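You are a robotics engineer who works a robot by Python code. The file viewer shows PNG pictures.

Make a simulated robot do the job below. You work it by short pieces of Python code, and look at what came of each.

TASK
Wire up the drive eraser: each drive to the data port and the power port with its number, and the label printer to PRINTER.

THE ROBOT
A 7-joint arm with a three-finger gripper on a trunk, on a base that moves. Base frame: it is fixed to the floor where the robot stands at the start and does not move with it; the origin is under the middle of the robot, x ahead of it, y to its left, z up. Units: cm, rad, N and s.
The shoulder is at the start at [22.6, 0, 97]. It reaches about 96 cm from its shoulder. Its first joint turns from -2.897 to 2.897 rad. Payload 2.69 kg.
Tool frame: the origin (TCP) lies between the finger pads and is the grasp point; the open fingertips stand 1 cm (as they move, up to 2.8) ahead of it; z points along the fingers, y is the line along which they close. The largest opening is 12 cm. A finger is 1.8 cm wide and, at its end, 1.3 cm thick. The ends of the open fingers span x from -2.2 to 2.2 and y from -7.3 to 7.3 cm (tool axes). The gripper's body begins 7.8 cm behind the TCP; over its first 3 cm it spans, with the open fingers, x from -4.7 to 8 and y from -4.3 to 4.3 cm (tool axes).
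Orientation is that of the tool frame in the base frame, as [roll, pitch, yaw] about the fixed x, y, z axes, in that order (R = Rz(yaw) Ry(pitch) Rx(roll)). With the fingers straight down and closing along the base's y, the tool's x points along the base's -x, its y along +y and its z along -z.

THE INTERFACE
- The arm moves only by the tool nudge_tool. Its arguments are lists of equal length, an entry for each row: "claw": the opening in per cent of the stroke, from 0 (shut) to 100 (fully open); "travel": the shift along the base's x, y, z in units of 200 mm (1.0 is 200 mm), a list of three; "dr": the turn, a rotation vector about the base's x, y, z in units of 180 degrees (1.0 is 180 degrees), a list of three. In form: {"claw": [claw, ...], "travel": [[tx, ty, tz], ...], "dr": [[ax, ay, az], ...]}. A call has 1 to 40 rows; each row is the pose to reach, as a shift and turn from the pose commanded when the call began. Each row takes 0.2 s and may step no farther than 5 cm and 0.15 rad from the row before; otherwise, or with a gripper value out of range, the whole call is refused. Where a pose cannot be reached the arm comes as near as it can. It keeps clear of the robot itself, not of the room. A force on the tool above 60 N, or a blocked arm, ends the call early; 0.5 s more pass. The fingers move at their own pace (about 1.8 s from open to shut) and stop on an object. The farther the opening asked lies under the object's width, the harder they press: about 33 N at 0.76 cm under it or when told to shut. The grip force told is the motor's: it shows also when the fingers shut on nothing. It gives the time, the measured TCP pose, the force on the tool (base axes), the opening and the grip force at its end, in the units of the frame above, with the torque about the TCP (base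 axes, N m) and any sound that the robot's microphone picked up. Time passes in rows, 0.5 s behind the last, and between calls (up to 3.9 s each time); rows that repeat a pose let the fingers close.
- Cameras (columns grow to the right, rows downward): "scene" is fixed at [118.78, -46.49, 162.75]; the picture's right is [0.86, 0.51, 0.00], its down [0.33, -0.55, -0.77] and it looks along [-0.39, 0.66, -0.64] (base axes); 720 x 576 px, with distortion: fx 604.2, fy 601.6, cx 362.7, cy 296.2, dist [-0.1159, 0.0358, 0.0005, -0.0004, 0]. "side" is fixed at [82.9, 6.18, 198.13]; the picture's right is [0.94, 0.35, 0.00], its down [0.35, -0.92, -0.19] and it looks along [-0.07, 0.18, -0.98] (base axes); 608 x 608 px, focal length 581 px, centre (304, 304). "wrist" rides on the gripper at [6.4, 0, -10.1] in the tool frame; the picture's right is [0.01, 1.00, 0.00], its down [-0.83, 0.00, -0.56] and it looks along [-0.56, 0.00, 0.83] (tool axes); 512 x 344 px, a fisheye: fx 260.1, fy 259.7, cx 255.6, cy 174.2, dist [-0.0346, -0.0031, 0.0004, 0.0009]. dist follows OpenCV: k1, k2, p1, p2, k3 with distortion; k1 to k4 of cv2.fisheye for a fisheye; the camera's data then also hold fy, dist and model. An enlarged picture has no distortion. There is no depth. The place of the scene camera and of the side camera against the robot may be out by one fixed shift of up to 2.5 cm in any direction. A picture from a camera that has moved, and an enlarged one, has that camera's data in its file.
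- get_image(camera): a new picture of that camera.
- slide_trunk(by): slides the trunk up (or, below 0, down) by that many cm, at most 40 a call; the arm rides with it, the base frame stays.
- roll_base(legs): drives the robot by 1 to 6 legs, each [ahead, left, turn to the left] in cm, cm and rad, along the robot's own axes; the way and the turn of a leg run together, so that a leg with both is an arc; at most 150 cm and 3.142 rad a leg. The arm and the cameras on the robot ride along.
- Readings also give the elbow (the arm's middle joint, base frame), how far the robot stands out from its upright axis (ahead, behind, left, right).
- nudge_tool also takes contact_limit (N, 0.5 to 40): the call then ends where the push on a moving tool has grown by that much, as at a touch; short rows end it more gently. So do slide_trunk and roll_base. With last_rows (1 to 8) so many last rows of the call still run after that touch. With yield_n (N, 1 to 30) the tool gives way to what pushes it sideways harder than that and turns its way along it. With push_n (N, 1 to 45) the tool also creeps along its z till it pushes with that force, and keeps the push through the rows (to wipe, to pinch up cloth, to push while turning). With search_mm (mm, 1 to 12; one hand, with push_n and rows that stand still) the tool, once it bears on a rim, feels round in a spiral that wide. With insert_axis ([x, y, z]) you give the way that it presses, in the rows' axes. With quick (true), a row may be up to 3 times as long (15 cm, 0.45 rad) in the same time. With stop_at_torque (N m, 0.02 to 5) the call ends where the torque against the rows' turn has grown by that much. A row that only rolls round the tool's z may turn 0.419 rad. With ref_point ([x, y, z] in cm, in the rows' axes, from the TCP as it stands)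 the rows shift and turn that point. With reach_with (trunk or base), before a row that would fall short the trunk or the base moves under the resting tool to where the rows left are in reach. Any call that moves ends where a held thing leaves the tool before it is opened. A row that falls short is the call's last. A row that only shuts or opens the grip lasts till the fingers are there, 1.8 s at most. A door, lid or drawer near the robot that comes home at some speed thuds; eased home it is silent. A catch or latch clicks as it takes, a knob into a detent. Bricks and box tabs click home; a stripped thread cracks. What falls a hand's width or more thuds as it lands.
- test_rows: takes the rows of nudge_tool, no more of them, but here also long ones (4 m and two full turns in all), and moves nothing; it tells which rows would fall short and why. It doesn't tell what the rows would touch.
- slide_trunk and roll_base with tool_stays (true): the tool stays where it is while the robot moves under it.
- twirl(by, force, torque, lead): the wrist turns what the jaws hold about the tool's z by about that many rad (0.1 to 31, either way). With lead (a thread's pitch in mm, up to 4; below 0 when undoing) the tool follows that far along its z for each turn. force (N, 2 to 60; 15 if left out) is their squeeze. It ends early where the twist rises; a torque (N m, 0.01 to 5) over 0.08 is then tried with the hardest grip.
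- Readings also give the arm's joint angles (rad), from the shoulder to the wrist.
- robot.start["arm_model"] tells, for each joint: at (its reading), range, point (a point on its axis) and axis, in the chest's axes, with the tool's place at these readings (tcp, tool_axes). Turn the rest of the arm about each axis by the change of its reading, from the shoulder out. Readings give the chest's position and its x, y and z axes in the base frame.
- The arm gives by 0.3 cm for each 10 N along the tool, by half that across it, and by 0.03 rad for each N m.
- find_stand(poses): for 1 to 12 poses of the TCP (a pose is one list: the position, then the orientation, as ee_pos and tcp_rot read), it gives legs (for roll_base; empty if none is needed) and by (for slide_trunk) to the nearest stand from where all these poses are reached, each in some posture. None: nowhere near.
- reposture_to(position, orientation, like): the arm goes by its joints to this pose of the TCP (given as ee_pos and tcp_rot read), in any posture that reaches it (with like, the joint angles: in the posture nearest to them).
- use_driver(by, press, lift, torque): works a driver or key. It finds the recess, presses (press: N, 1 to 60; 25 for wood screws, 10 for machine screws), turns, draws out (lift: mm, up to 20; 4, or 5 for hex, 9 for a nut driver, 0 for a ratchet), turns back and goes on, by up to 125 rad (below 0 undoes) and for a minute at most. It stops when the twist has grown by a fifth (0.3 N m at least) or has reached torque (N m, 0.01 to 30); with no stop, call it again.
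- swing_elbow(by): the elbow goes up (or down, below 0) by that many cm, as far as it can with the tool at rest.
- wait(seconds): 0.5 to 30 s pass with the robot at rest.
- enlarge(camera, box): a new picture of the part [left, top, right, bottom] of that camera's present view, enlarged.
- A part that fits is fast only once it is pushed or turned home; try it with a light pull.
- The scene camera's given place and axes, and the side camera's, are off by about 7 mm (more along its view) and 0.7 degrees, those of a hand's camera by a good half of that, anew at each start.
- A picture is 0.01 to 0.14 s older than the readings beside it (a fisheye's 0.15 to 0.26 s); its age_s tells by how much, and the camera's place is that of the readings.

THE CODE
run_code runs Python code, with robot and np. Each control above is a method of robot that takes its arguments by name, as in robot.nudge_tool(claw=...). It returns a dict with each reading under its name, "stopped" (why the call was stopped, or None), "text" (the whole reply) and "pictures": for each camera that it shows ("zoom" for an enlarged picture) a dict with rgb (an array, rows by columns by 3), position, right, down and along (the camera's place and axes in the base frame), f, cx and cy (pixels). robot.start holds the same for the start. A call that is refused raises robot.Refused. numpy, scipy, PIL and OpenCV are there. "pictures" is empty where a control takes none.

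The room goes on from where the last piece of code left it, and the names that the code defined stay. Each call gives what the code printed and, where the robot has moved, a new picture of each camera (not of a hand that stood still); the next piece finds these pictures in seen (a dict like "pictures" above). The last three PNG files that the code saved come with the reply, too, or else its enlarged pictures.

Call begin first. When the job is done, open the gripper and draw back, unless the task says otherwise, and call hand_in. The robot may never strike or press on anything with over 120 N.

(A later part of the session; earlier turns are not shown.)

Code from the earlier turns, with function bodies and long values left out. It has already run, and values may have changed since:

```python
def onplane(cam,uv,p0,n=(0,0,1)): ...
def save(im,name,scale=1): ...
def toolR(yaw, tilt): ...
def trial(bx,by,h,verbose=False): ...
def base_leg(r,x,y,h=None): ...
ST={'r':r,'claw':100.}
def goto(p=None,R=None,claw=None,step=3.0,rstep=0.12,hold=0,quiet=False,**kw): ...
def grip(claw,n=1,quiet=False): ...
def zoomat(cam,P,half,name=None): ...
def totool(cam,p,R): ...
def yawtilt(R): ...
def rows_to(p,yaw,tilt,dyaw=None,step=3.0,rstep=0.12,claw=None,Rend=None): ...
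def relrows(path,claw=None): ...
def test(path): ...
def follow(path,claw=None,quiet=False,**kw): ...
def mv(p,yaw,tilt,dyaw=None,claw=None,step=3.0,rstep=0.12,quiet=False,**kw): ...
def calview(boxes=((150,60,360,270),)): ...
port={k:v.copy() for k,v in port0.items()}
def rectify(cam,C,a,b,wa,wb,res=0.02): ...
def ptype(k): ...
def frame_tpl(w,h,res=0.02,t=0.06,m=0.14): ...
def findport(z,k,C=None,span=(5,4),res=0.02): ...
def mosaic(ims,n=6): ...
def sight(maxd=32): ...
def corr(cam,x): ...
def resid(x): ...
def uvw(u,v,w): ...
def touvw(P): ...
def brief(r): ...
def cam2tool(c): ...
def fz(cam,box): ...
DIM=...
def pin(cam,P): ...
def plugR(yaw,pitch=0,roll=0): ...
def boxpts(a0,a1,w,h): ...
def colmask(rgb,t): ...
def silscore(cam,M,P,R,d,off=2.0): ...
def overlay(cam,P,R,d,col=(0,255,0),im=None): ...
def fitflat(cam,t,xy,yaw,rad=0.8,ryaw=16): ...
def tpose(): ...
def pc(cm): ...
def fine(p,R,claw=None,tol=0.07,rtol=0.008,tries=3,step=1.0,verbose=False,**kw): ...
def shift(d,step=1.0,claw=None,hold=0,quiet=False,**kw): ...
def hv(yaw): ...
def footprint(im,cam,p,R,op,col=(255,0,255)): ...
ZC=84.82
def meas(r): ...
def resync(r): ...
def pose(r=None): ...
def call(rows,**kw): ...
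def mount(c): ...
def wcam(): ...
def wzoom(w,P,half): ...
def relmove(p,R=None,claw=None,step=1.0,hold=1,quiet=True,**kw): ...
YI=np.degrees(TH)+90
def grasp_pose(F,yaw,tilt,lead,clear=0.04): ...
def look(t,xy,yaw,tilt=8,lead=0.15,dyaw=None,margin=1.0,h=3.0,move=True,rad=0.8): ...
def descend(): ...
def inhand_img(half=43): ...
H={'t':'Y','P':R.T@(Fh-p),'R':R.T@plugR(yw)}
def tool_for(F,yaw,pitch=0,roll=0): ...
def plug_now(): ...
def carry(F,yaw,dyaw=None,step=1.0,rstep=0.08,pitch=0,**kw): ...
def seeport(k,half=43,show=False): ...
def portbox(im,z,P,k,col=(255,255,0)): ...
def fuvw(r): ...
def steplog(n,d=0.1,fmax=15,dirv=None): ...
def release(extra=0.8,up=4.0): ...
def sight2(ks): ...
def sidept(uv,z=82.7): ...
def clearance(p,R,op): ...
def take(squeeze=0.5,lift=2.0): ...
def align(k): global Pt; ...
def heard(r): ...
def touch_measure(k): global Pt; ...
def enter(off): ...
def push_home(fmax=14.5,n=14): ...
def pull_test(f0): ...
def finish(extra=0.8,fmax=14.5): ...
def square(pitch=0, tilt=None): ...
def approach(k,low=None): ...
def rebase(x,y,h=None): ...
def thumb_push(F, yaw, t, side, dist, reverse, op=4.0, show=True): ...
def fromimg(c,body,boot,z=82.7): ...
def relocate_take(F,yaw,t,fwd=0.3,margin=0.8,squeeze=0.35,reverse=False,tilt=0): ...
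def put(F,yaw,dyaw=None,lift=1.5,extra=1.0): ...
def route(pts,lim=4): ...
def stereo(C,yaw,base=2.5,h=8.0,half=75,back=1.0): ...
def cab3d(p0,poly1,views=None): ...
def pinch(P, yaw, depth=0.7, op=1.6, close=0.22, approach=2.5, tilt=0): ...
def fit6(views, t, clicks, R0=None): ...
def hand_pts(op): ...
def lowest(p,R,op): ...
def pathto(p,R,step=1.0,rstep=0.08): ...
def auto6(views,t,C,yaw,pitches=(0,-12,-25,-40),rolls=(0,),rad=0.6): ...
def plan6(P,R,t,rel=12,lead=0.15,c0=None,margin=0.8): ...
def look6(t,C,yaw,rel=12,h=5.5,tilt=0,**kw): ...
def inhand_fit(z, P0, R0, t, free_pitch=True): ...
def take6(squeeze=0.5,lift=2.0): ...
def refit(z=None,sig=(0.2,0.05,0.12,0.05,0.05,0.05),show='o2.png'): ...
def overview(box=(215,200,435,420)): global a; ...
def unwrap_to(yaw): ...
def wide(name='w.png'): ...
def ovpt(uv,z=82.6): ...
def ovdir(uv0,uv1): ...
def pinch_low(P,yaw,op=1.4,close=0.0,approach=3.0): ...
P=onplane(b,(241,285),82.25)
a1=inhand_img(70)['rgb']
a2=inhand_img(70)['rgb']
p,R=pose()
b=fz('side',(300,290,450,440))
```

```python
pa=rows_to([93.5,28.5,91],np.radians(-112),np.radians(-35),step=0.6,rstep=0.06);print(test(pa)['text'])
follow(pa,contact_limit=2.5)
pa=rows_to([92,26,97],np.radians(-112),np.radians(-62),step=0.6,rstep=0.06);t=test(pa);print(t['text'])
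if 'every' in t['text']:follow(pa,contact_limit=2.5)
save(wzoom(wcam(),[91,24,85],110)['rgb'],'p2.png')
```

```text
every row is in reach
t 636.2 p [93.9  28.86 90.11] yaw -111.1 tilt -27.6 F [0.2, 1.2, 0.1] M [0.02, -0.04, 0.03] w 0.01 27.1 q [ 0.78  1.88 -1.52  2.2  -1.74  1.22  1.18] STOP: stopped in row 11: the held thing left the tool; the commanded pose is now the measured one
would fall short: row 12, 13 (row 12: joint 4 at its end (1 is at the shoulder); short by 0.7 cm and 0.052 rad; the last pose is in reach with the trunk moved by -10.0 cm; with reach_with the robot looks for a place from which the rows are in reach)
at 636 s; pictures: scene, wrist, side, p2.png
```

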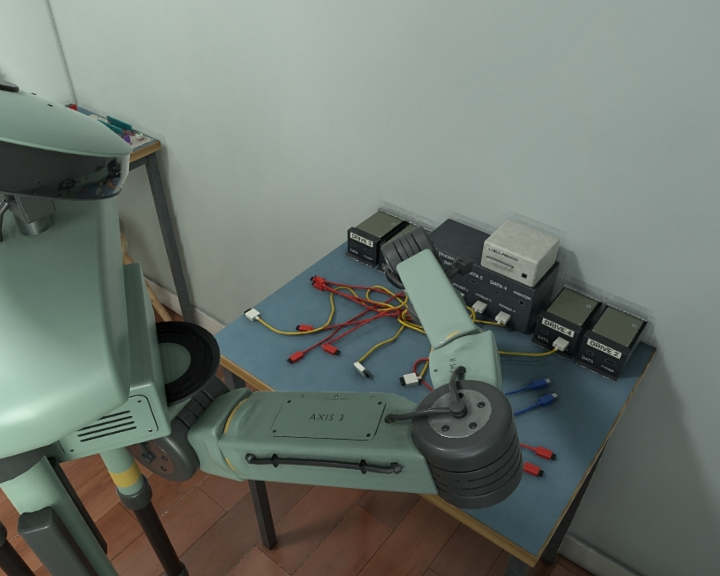

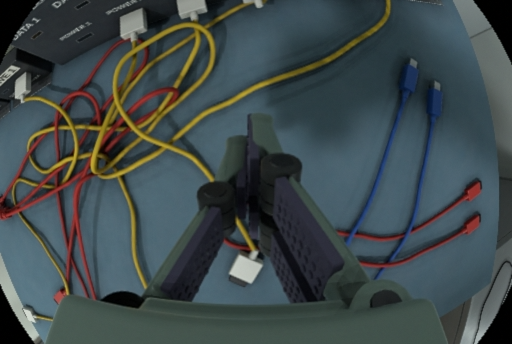

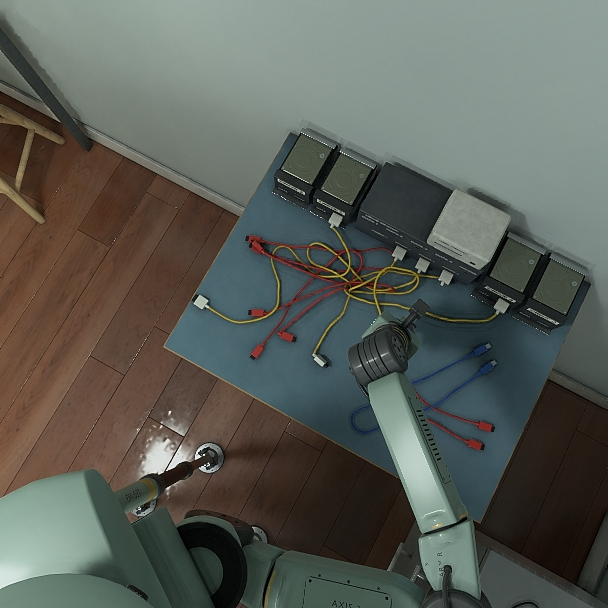

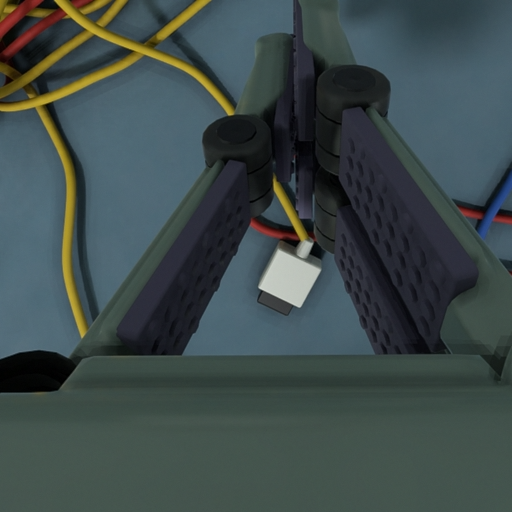

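```python
mv([94,28,93],-112,0,claw=90)
st=stereo(np.array([90.5,24.5,82.8]),-140,base=3.5,h=7.5,half=80,back=1.0)
```

```text
t 637.7 p [93.99 28.05 93.38] yaw -112.0 tilt -0.3 F [0.5, -0.5, 0.6] M [0.02, 0.0, 0.0] w 10.16 0.1 q [ 0.61  1.91 -1.49  1.81 -1.23  1.56  0.9 ]
at 641 s; pictures: scene, wrist, side, s.png
```

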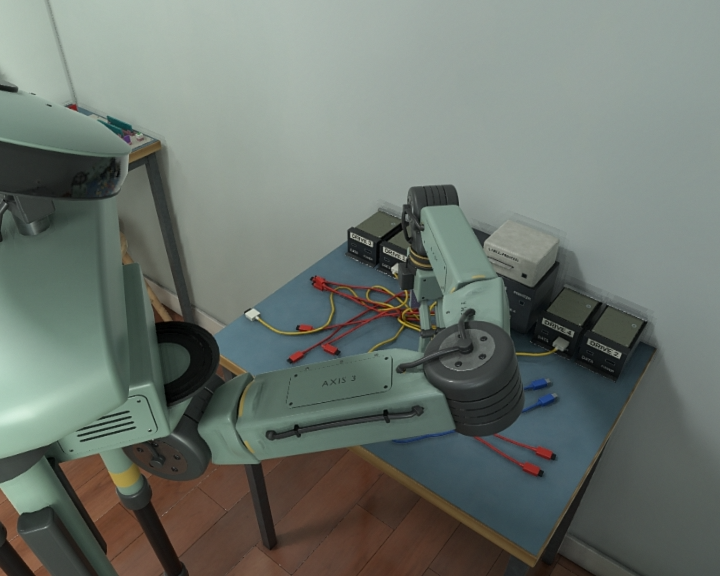

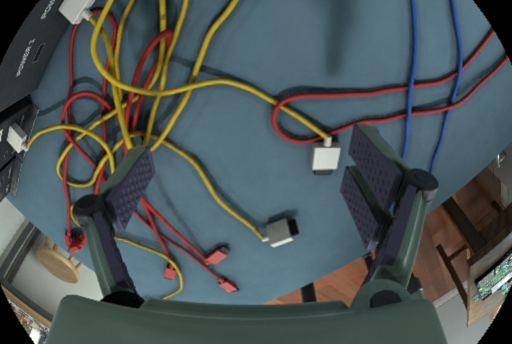

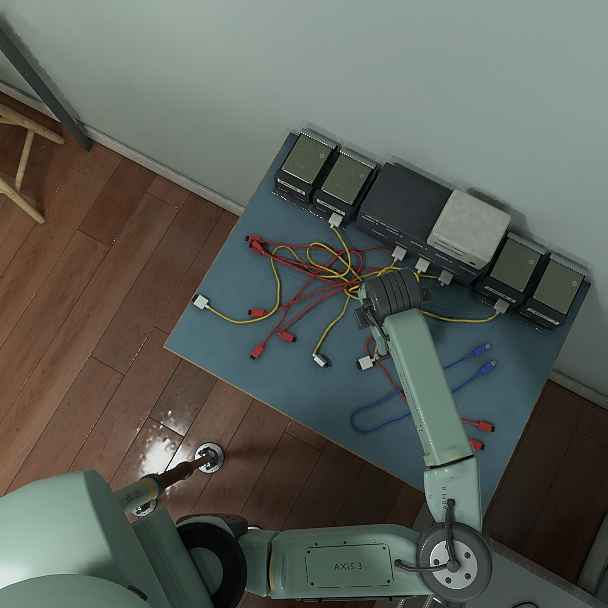

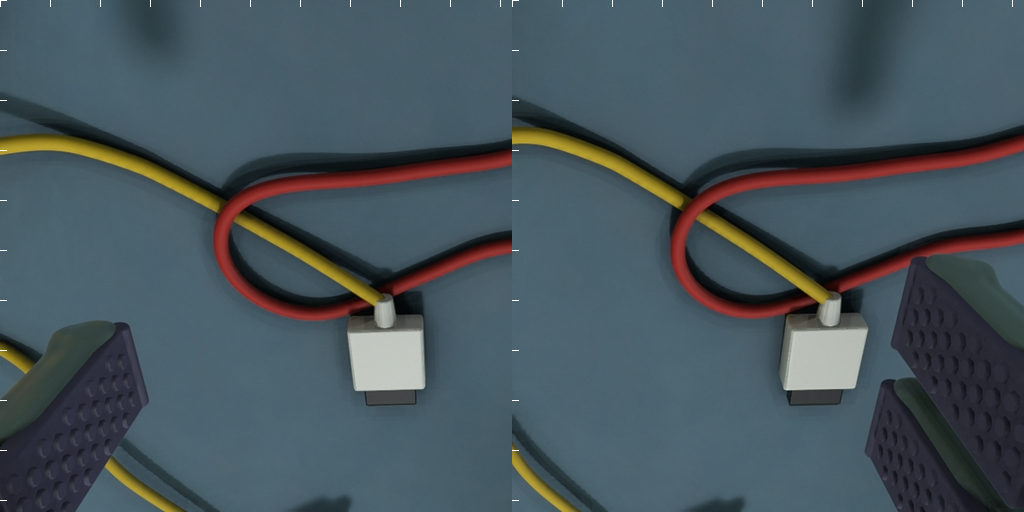

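```python
v0=st[0]
C=onplane(v0,(387,358),82.8)
F,yw,s=fitflat(st[1],'Y',C[:2],np.radians(-140));print(F,np.degrees(yw),s)
pl=[(170,250),(176,215),(215,185),(300,177),(400,167),(510,146)]
RA=[cab3d(q,pl) for q in[(228,212),(262,190),(330,182),(400,173),(500,160)]];print(np.array(RA))
RB=[onplane(v0,q,82.15) for q in[(270,305),(330,313),(420,277),(500,247)]];print(np.array(RB))
def centre_take(F,yaw,t,fwd=0.0,dz=0.08,margin=0.8,squeeze=0.35,reverse=False):
    d=DIM[t];p=F-hv(yaw)*(d['L']/2-fwd);ty=yaw+(np.pi if reverse else 0);p[2]=ZC+dz;R=toolR(ty,0)
    mv(p+[0,0,2.5],np.degrees(ty),0,claw=pc(d['w']+margin),dyaw=unwrap_to(np.degrees(ty)),quiet=True);grip(pc(d['w']+margin),4,True)
    r=relmove(p,R,step=0.3,contact_limit=4,quiet=False)
    if r['stopped'] and pose()[0][2]-p[2]>0.35:print('stopped high');return False
    grip(pc(d['w']+0.2),2,True);r=grip(pc(d['w']-squeeze),3)
    p,R=pose();H.update(t=t,P=R.T@(F-p),R=R.T@plugR(yaw))
    return r['finger_force']>5
mid=(RA[3]+RB[2])/2;print(mid)
```

```text
[89.586 20.215 82.38 ] -139.24401663573317 0.6622547311104425
[[91.244 26.958 82.858]
 [92.049 26.584 82.187]
 [93.355 25.312 82.107]
 [94.974 24.187 83.143]
 [96.582 22.074 81.431]]
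[[89.313 24.584 82.15 ]
 [90.23  23.081 82.15 ]
 [92.818 21.766 82.15 ]
 [94.947 20.623 82.15 ]]
[93.896 22.977 82.646]
at 641 s; pictures: none, as the robot has not moved
```

```python
RA=[onplane(v0,q,82.9) for q in[(228,212),(262,190),(330,182),(400,173),(500,160)]];print(np.array(RA))
if centre_take(F,yw,'Y',fwd=0.3,dz=0.42):
    put(np.r_[np.array([95.1,22.35])+hv(np.radians(-39))[:2]*1.1,0],-39,lift=1.4,extra=0.5)
    mv([93,24,90],-39,0,claw=80,quiet=True);grip(80,2,True)
    w=wcam();z=wzoom(w,[93.5,23.5,82.5],85)
```

```text
[[91.265 26.959 82.9  ]
 [92.319 26.59  82.9  ]
 [93.6   25.375 82.9  ]
 [94.918 24.151 82.9  ]
 [96.773 22.434 82.9  ]]
t 645.3 p [90.21 20.83 85.3 ] yaw -139.2 tilt 0.0 F [0.6, 0.6, 0.2] M [0.01, 0.03, -0.01] w 3.01 0.1 q [ 0.73  1.84 -1.58  2.14 -1.35  1.42  1.56] 
t 647.3 p [90.2  20.83 85.31] yaw -139.2 tilt 0.1 F [0.29, -0.12, 0.16] M [-0.05, 0.01, 0.03] w 2.21 12.5 q [ 0.73  1.84 -1.58  2.14 -1.35  1.42  1.56] 
t 653.1 p [95.52 22.23 86.76] yaw -39.2 tilt 0.1 F [-0.2, 0.5, -0.3] M [-0.02, 0.02, -0.03] w 2.24 12.3 q [ 0.76  1.72 -1.48  2.02 -1.4   1.58 -0.32] 
t 654.4 p [95.04 21.96 85.43] yaw -39.3 tilt 0.1 F [-0.6, -1.2, 1.0] M [0.0, -0.03, 0.01] w 2.24 11.6 q [ 0.76  1.7  -1.51  2.04 -1.43  1.57 -0.31]
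at 658 s; pictures: scene, wrist, side, 958_zoom.png
```

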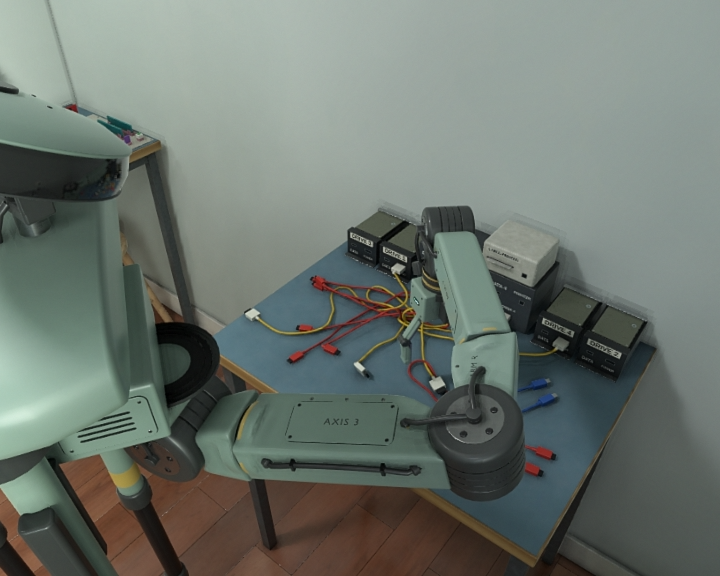

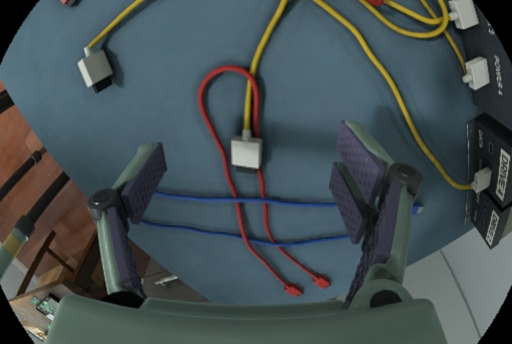

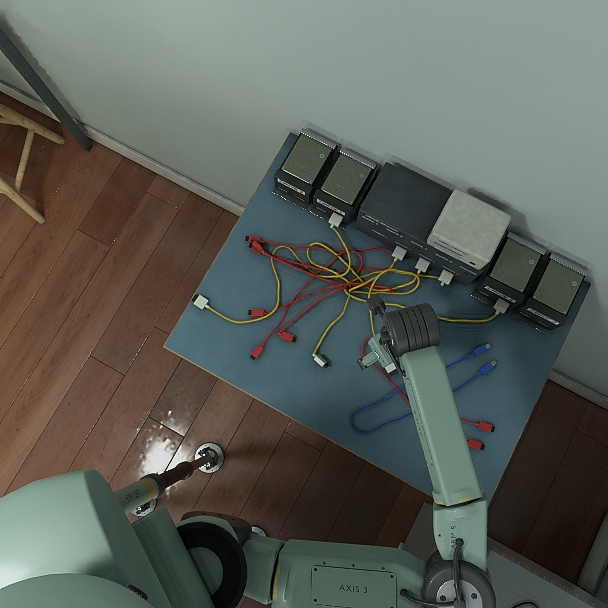

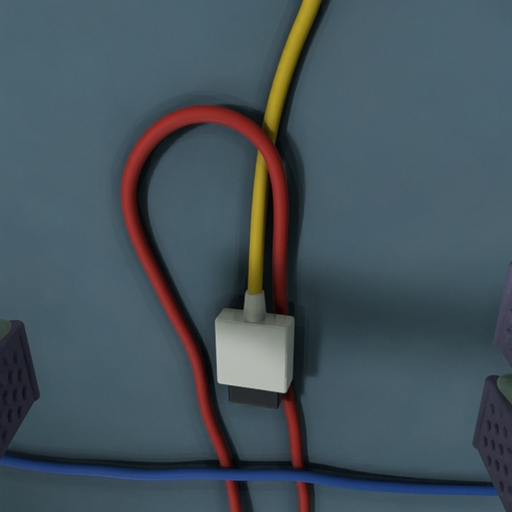

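```python
Pa=onplane(z,(185,118),82.55);d_=onplane(z,(220,112),82.55)-onplane(z,(155,131),82.55);ya=np.degrees(np.arctan2(d_[1],d_[0]));print(Pa,ya)
# heading ya: thumb on its right, i.e. inside the loop
R=toolR(np.radians(ya),0);pp=np.r_[Pa[:2],ZC]
save(footprint(z['rgb'].copy(),z,pp,R,1.3),'o.png')
pinch_low(Pa,ya,op=1.3)
save(inhand_img(80)['rgb'],'p1.png')
p,R=pose()
mv(p+[0.8,0.6,2.5],ya,0,step=0.4,contact_limit=2.5)
mv(p+[1.8,-1.0,5.5],ya,0,step=0.5,contact_limit=2.5)
save(wzoom(wcam(),[94,23,83],110)['rgb'],'p2.png')
```

```text
[88.899 24.8   82.55 ] 66.407307946956
t 667.0 p [88.82 24.76 84.78] yaw 66.5 tilt -0.1 F [0.1, -0.3, 0.7] M [-0.01, 0.02, 0.02] w 1.28 0.1 q [ 0.59  1.6  -1.47  2.03 -1.5   1.66 -2.  ] STOP: stopped in row 10: the force on the tool changed by as much as was asked; the commanded pose now lies on the row's line, as far along as the tool got
t 671.3 p [88.87 24.77 84.74] yaw 66.5 tilt -0.1 F [0.45, -0.12, 0.05] M [-0.01, 0.0, 0.05] w 0.27 32.5 q [ 0.59  1.6  -1.47  2.03 -1.5   1.65 -2.  ] 
t 673.2 p [89.6  25.31 87.29] yaw 66.3 tilt 0.1 F [0.6, -0.2, 0.0] M [0.0, 0.0, 0.0] w 0.27 32.7 q [ 0.59  1.63 -1.42  1.99 -1.46  1.68 -2.01] 
t 675.1 p [90.7  23.91 90.07] yaw 66.3 tilt 0.1 F [0.2, 0.3, 0.4] M [0.02, 0.01, 0.02] w 0.27 33.0 q [ 0.64  1.66 -1.36  2.01 -1.4   1.72 -2.03]
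at 675 s; pictures: scene, wrist, side, o.png, p1.png, p2.png
```

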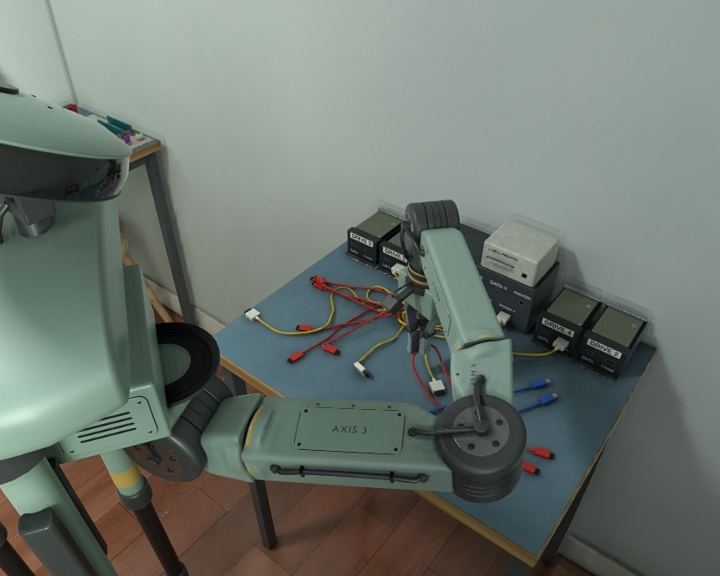

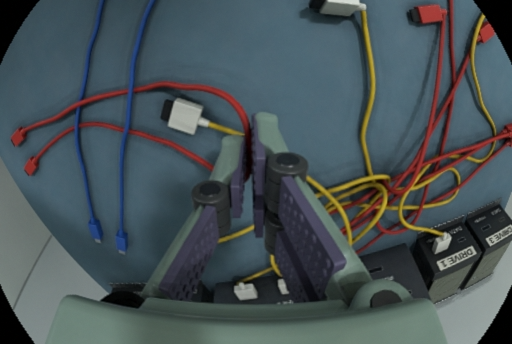

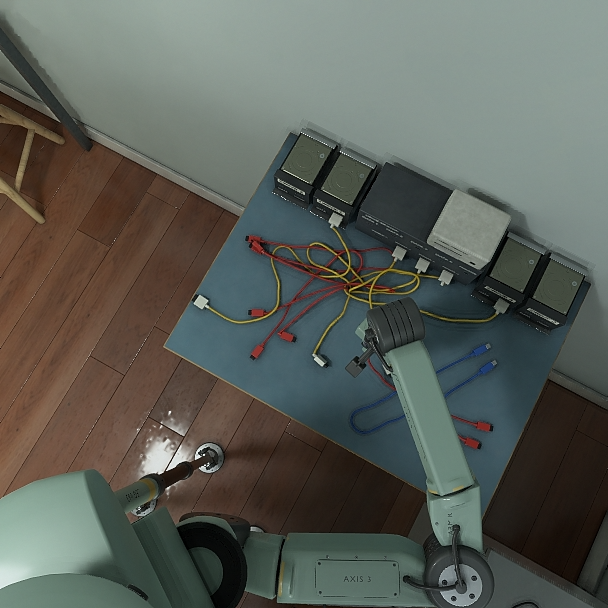

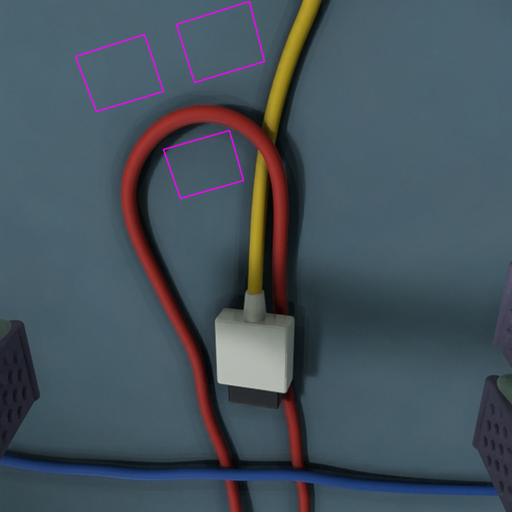

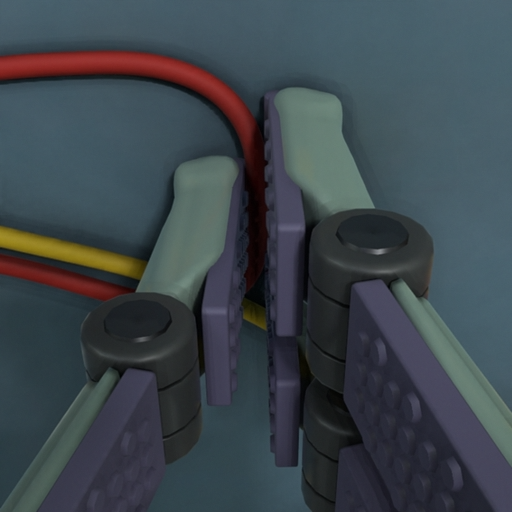

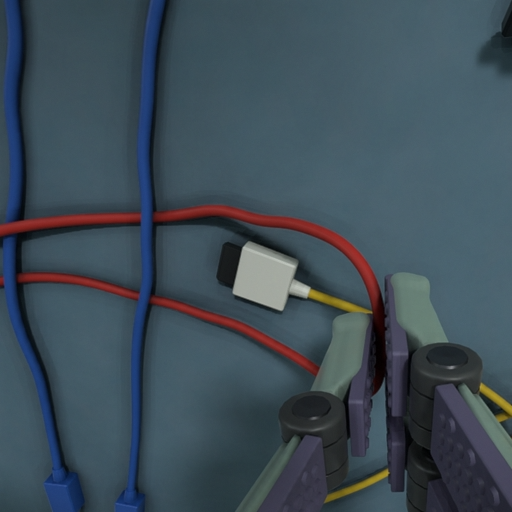

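```python
import inspect
print(pose())
```

```text
(array([90.705, 23.849, 90.12 ]), array([[-0.402, -0.916,  0.003],
       [-0.916,  0.402,  0.001],
       [-0.002, -0.003, -1.   ]]))
at 675 s; pictures: none, as the robot has not moved
```

```python
z=fz('scene',(200,100,560,400));save(z['rgb'],'a.png',1.6)
z=fz('side',(215,200,435,420));save(z['rgb'],'b.png',1.5)
wide()
```

```text
at 675 s; pictures: a.png, b.png, w.png
```

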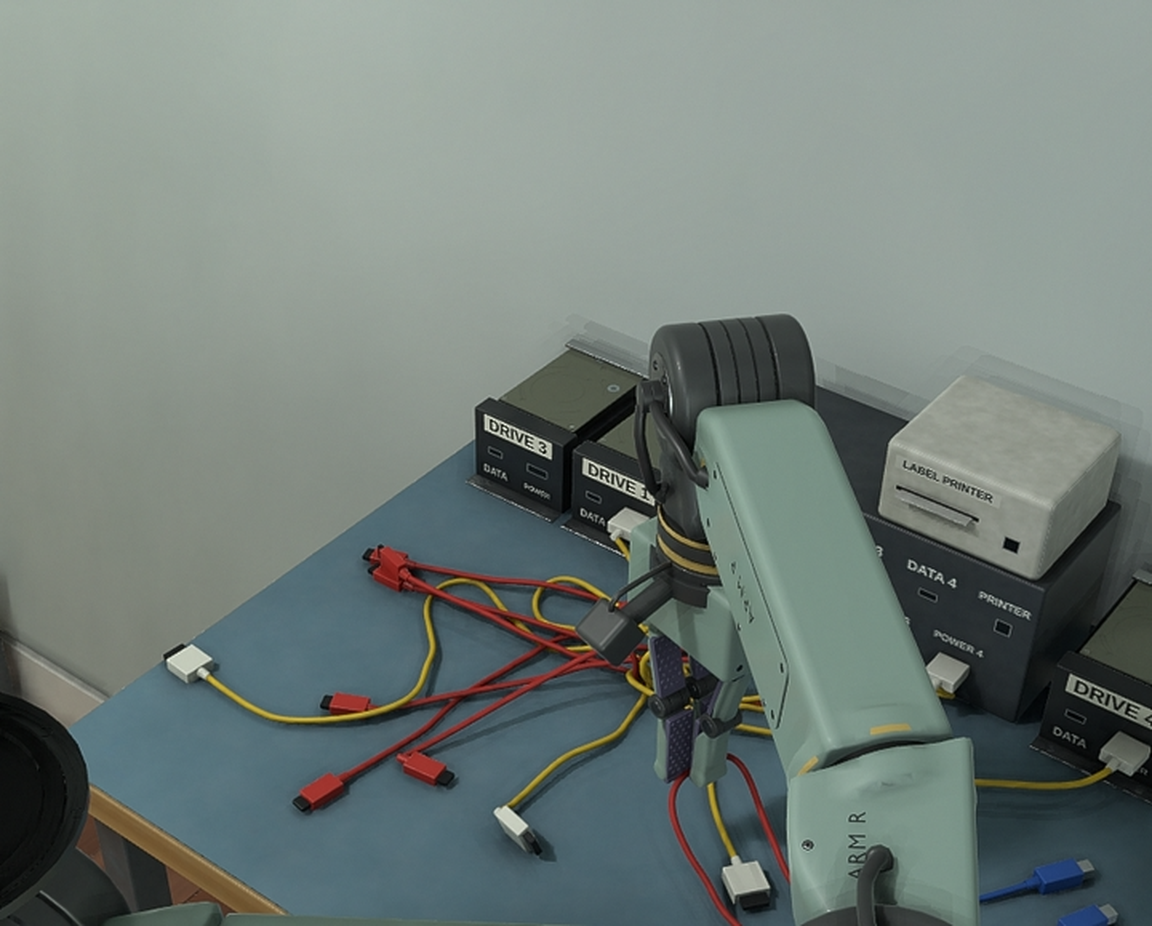

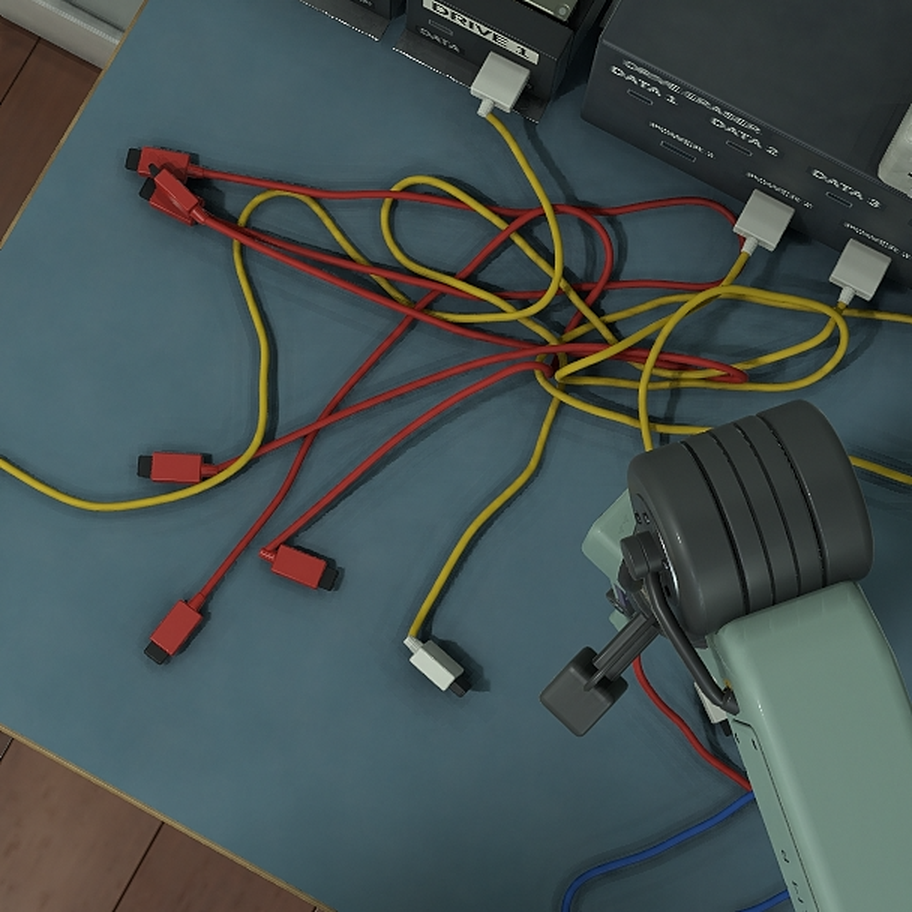

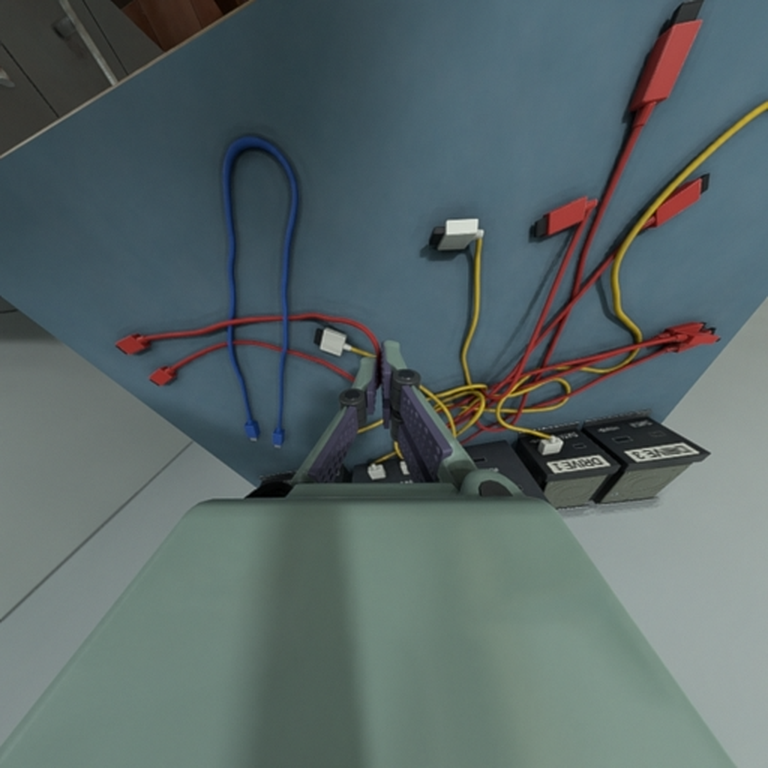

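```python
r=mv([88.8,15.0,90.3],75,0,step=0.8,contact_limit=3)
z=fz('scene',(330,290,560,470));save(z['rgb'],'a.png',1.3)
wide()
```

```text
t 679.2 p [88.67 14.89 90.35] yaw 74.9 tilt -0.1 F [0.5, -0.2, -0.4] M [0.01, -0.02, 0.01] w 0.27 32.7 q [ 0.82  1.69 -1.31  2.3  -1.31  1.68 -2.07]
at 679 s; pictures: scene, wrist, side, a.png, w.png
```

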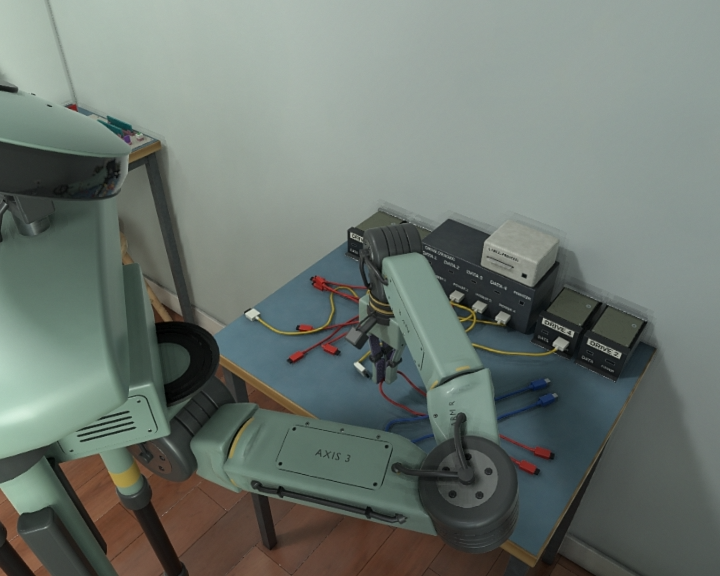

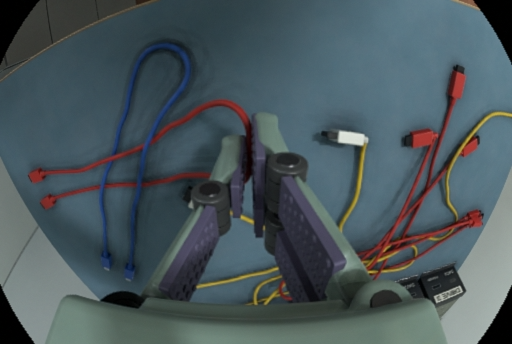

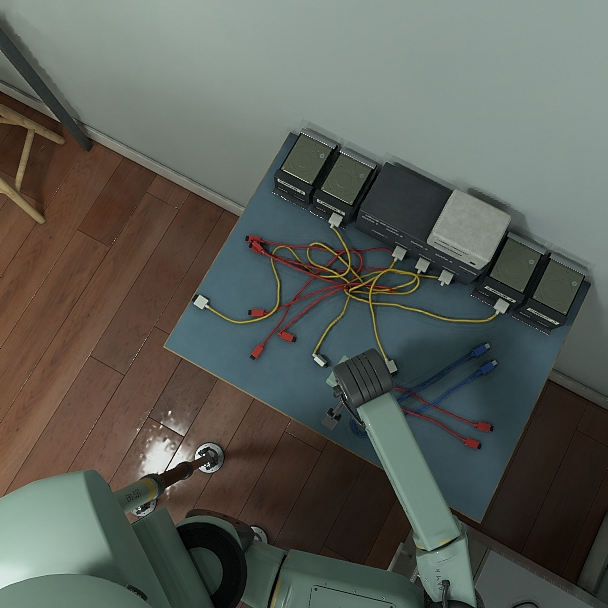

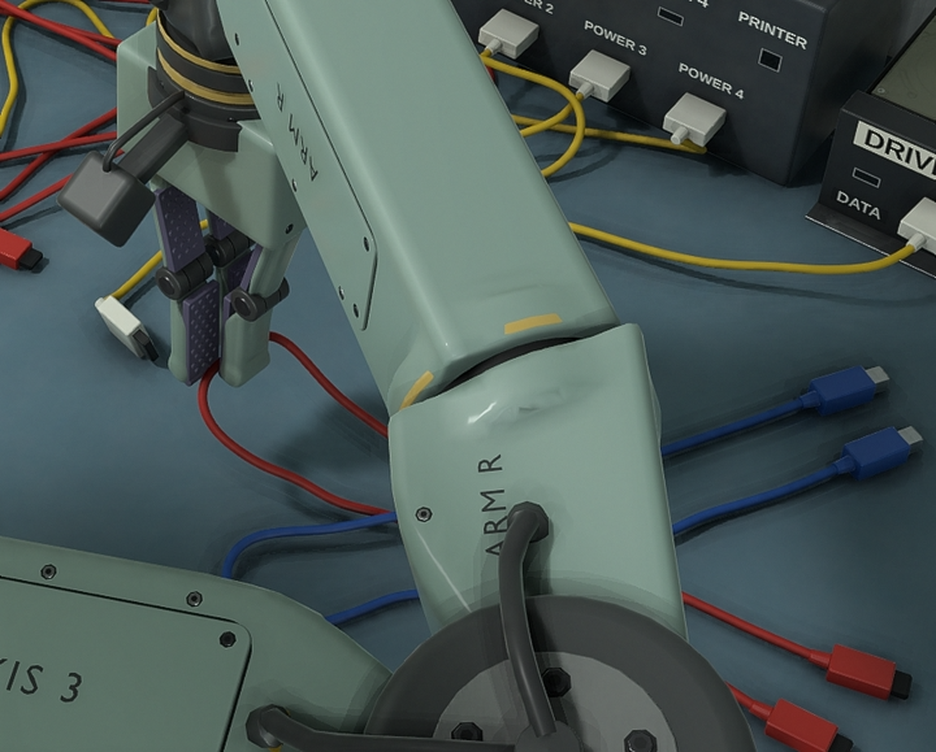

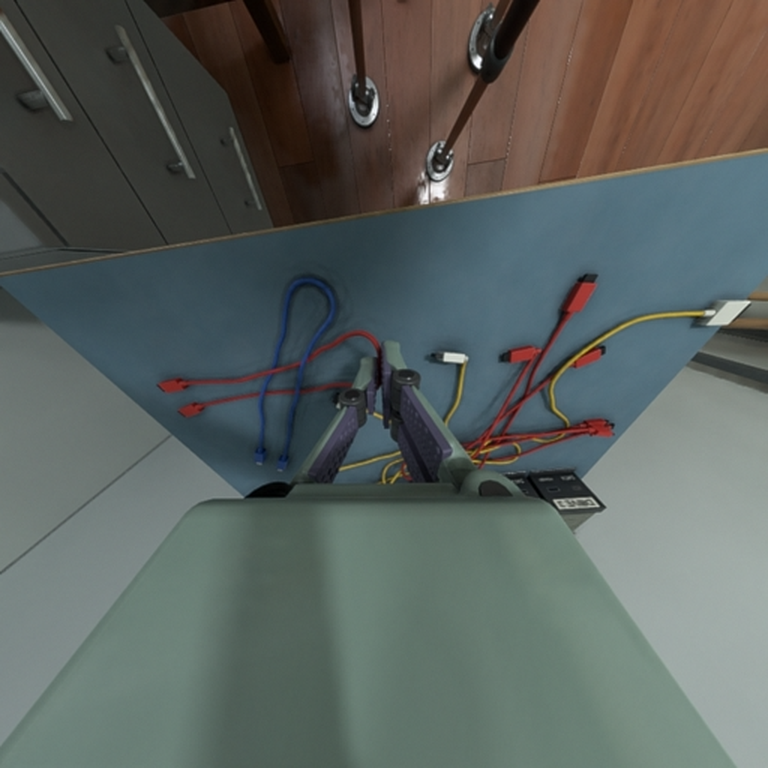

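```python
r=mv([87.8,13.8,85.3],75,0,step=0.5,contact_limit=3)
grip(pc(1.6),3);shift([0,0,4],step=0.6)
overview((215,200,515,500))
```

```text
t 681.8 p [87.82 13.86 85.28] yaw 74.9 tilt -0.1 F [-1.0, -0.1, -0.2] M [-0.03, 0.04, 0.02] w 0.27 32.9 q [ 0.84  1.64 -1.44  2.37 -1.42  1.62 -2.03] 
t 682.8 p [87.82 13.87 85.29] yaw 75.1 tilt -0.1 F [-0.2, -0.01, -0.23] M [0.02, -0.01, 0.01] w 1.61 0.3 q [ 0.84  1.64 -1.44  2.37 -1.42  1.62 -2.04] 
t 684.6 p [87.73 13.91 89.4 ] yaw 75.1 tilt -0.0 F [-0.1, 0.6, -0.3] M [0.02, -0.02, 0.01] w 1.61 0.0 q [ 0.83  1.68 -1.33  2.35 -1.32  1.66 -2.04]
at 688 s; pictures: scene, wrist, side, ov.png
```

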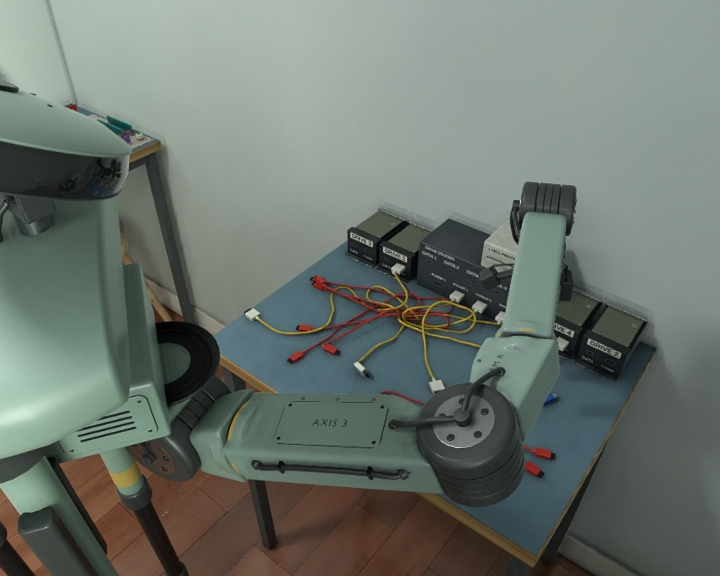

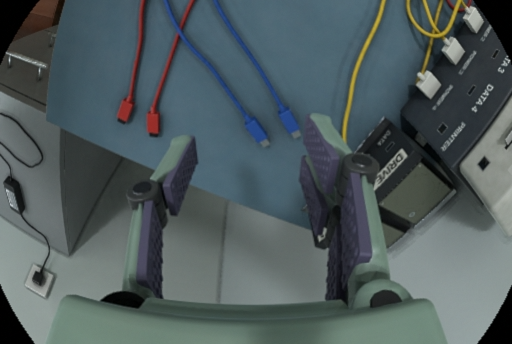

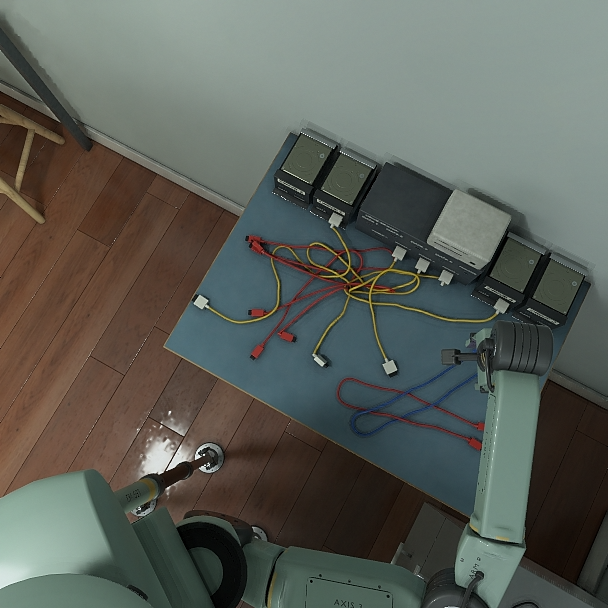

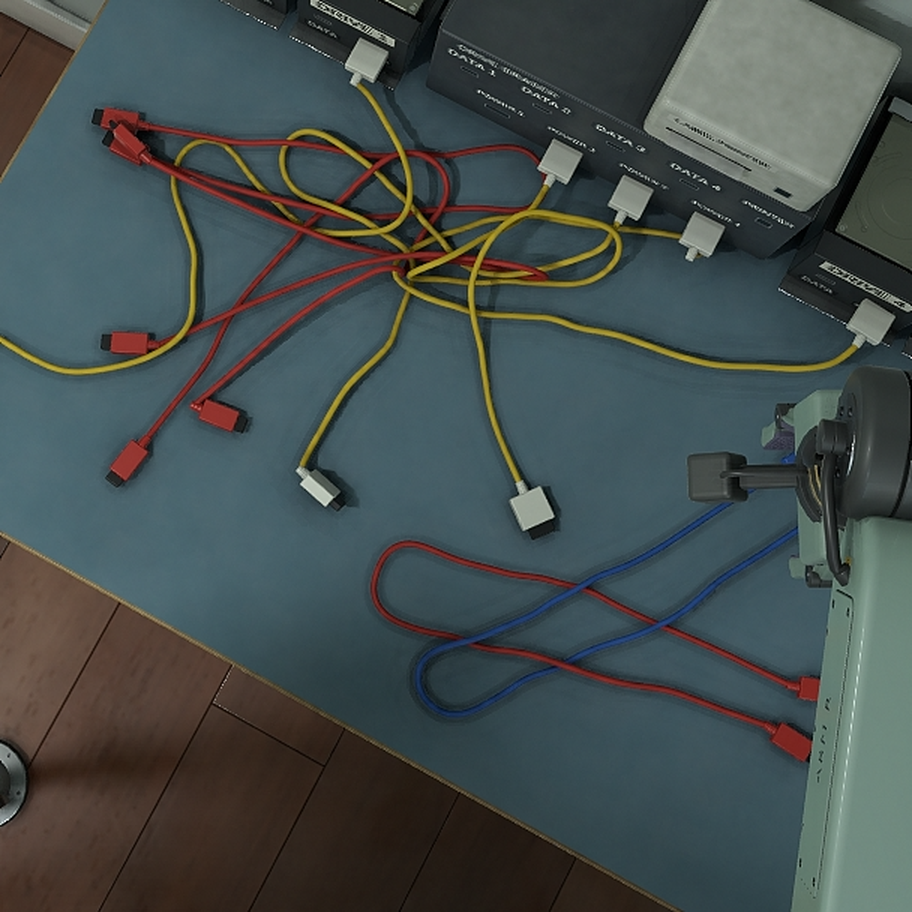

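```python
r=ST['r'];print(r['text'][:1500])
def portpose(k,t,tilt=8,lead=0.2):
    F=port[k].copy();p,R=grasp_pose(F,np.radians(YI),tilt,lead);p[2]+=F[2]-DIM[t]['zc'];return p,R
for k,t in(('PR','B'),('LP','B'),('d4D','R'),('d2D','R'),('d2P','Y')):
    p,R=portpose(k,t);y,tl=yawtilt(R)
    print(k,p,test(rows_to(p,y,tl,step=5))['text'][:400])
```

```text
t: 687.9
ee_pos: [108.28, 25.86, 97.06]
tcp_rot: [-3.139, 0.091, -2.798]
force: [-0.3, 0.4, -1.6]
moment: [0.0, 0.01, 0.03]
gripper_width: 6.06
finger_force: 0.0
joint angles: [0.759, 1.833, -1.386, 1.635, -1.384, 1.721, -1.705]
elbow: [110.88, -9.77, 113.64]
joints allow a turn about the tool's z of: [4.712, -1.222]
trunk travel left (down, up): [-61.4, -0.1]
robot x, y, heading: [62.02, -34.56, 0.873]
stands out: [80.2, 30.6, 30.6, 30.6]
chest position: [70.22, -24.9, 103.76]
chest axes: [[0.6444, 0.7647, 0.0], [-0.7647, 0.6444, 0.0], [0.0, 0.0, 1.0]]
PR [101.854  40.074  91.818] every row is in reach
LP [101.248  40.149  98.028] every row is in reach
d4D [107.526  39.304  87.704] every row is in reach
d2D [116.449  38.033  87.698] would fall short: row 10 (row 10: joint 7 at its end (1 is at the shoulder); short by 1.2 cm and 0.07 rad; another posture of the arm reaches the last pose; with reach_with the robot looks for a place from which the rows are in reach)
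d2P [120.328  37.491  87.586] would fall short: row 9, 10 (row 9: joint 7 at its end (1 is at the shoulder); short by 0.6 cm and 0.035 rad; another posture of the arm reaches the last pose; with reach_with the robot looks for a place from which the rows are in reach)
at 688 s; pictures: scene, wrist, side
```

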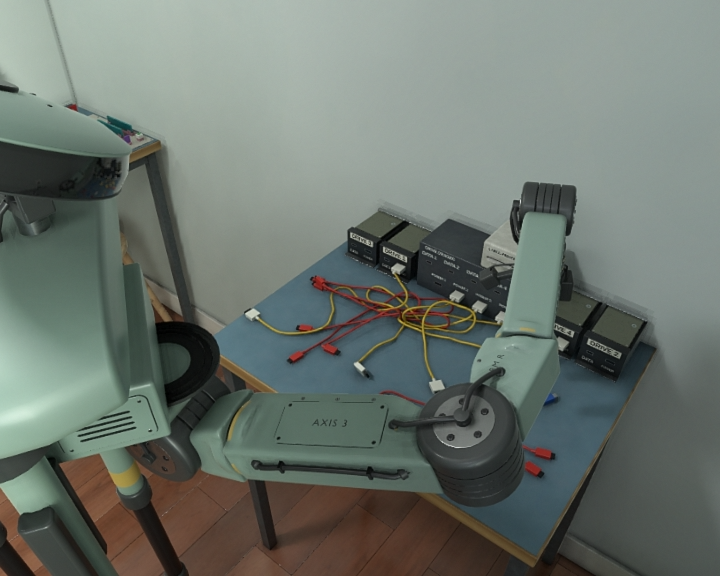

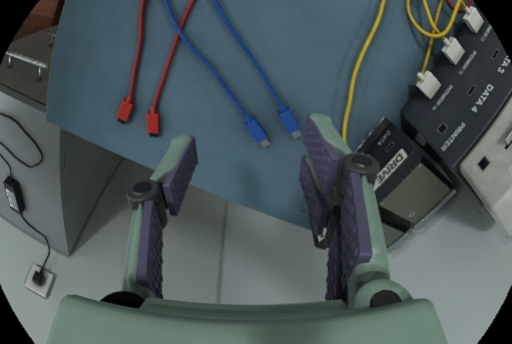

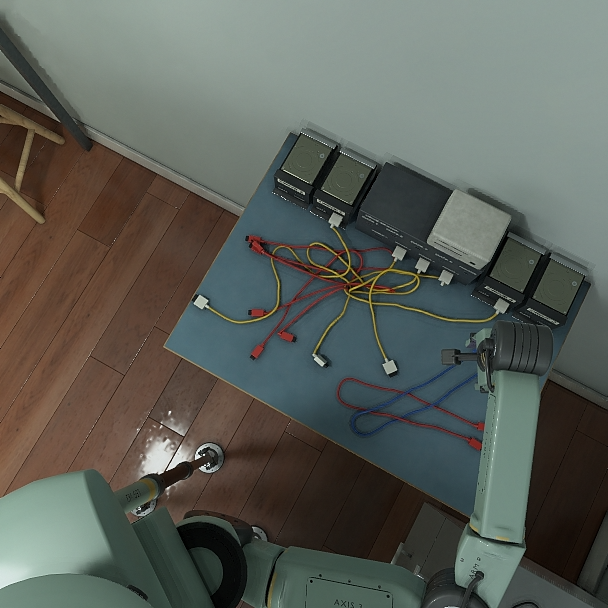

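```python
w=wcam()
cA,yA=fromimg(w,(288,121),(277,101),82.8);cB,yB=fromimg(w,(256,130),(243,110),82.8);print(cA,yA,cB,yB)
look('B',cA,yA,tilt=8,lead=0.2,margin=0.8)
```

```text
[111.002  30.861  82.8  ] 48.76817539087232 [113.166  28.123  82.8  ] 49.21460962607782
plug [111.396  31.912  82.42 ] yaw 50.7 score 0.78 q [ 0.72  1.69 -1.49  1.61 -1.56  1.56 -2.24]
at 690 s; pictures: scene, wrist, side, o.png
```

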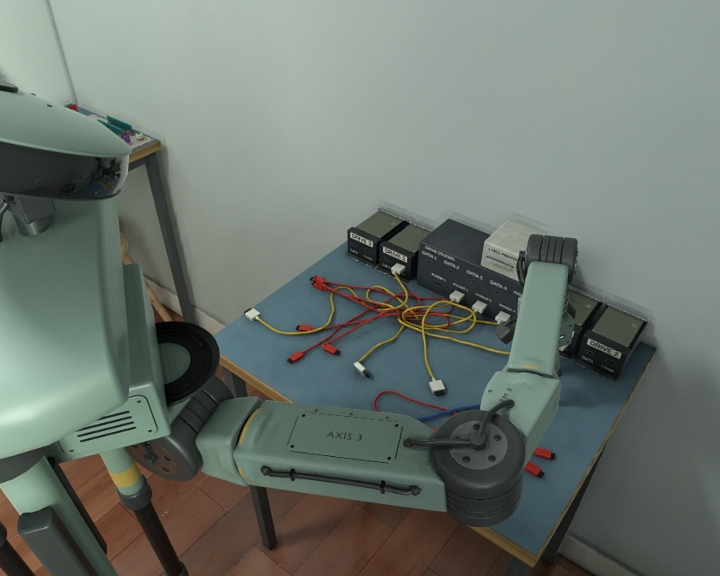

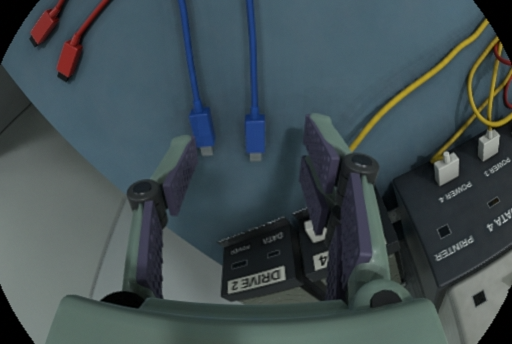

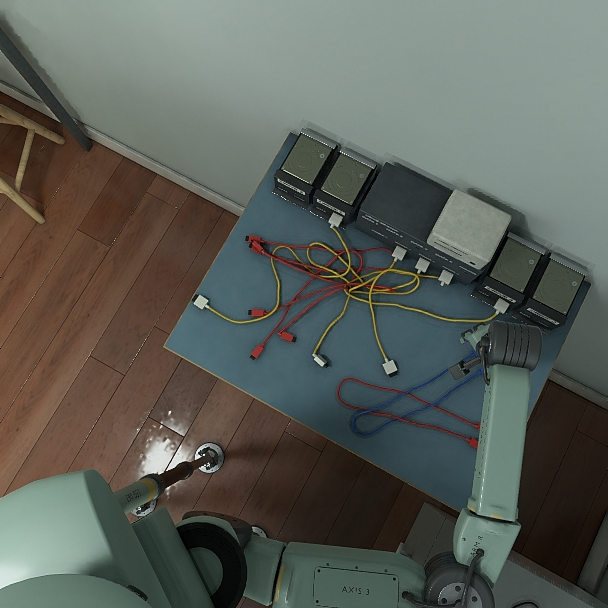

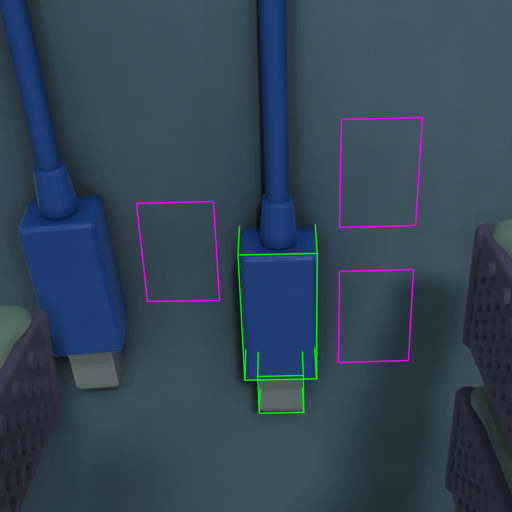

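```python
ok=take();square(0);print(ok,H)
```

```text
second look [ 0.015 -0.023  0.   ] -0.0 0.79
t 694.3 p [109.66  29.82  85.18] yaw 50.5 tilt 7.8 F [-0.1, 0.2, -0.2] M [0.01, 0.02, 0.05] w 2.12 0.0 q [ 0.72  1.66 -1.53  1.63 -1.59  1.52 -2.24] 
t 696.3 p [109.66  29.82  85.17] yaw 50.6 tilt 7.8 F [-0.04, -0.23, 0.04] M [0.01, 0.0, -0.01] w 1.35 16.6 q [ 0.72  1.66 -1.53  1.63 -1.59  1.52 -2.24] 
in hand [-2.503 -0.069  3.115] yaw off -0.7 score 0.67
t 697.6 p [109.55  29.96  87.03] yaw 50.6 tilt 7.8 F [-0.2, -0.5, -0.2] M [0.01, -0.05, 0.02] w 1.35 17.4 q [ 0.72  1.68 -1.51  1.62 -1.56  1.54 -2.24] 
True {'t': 'B', 'P': array([-2.503, -0.069,  3.115]), 'R': array([[-0.99 ,  0.   , -0.139],
       [ 0.   ,  1.   ,  0.   ],
       [ 0.139,  0.   , -0.99 ]])}
at 698 s; pictures: scene, wrist, side, o.png
```

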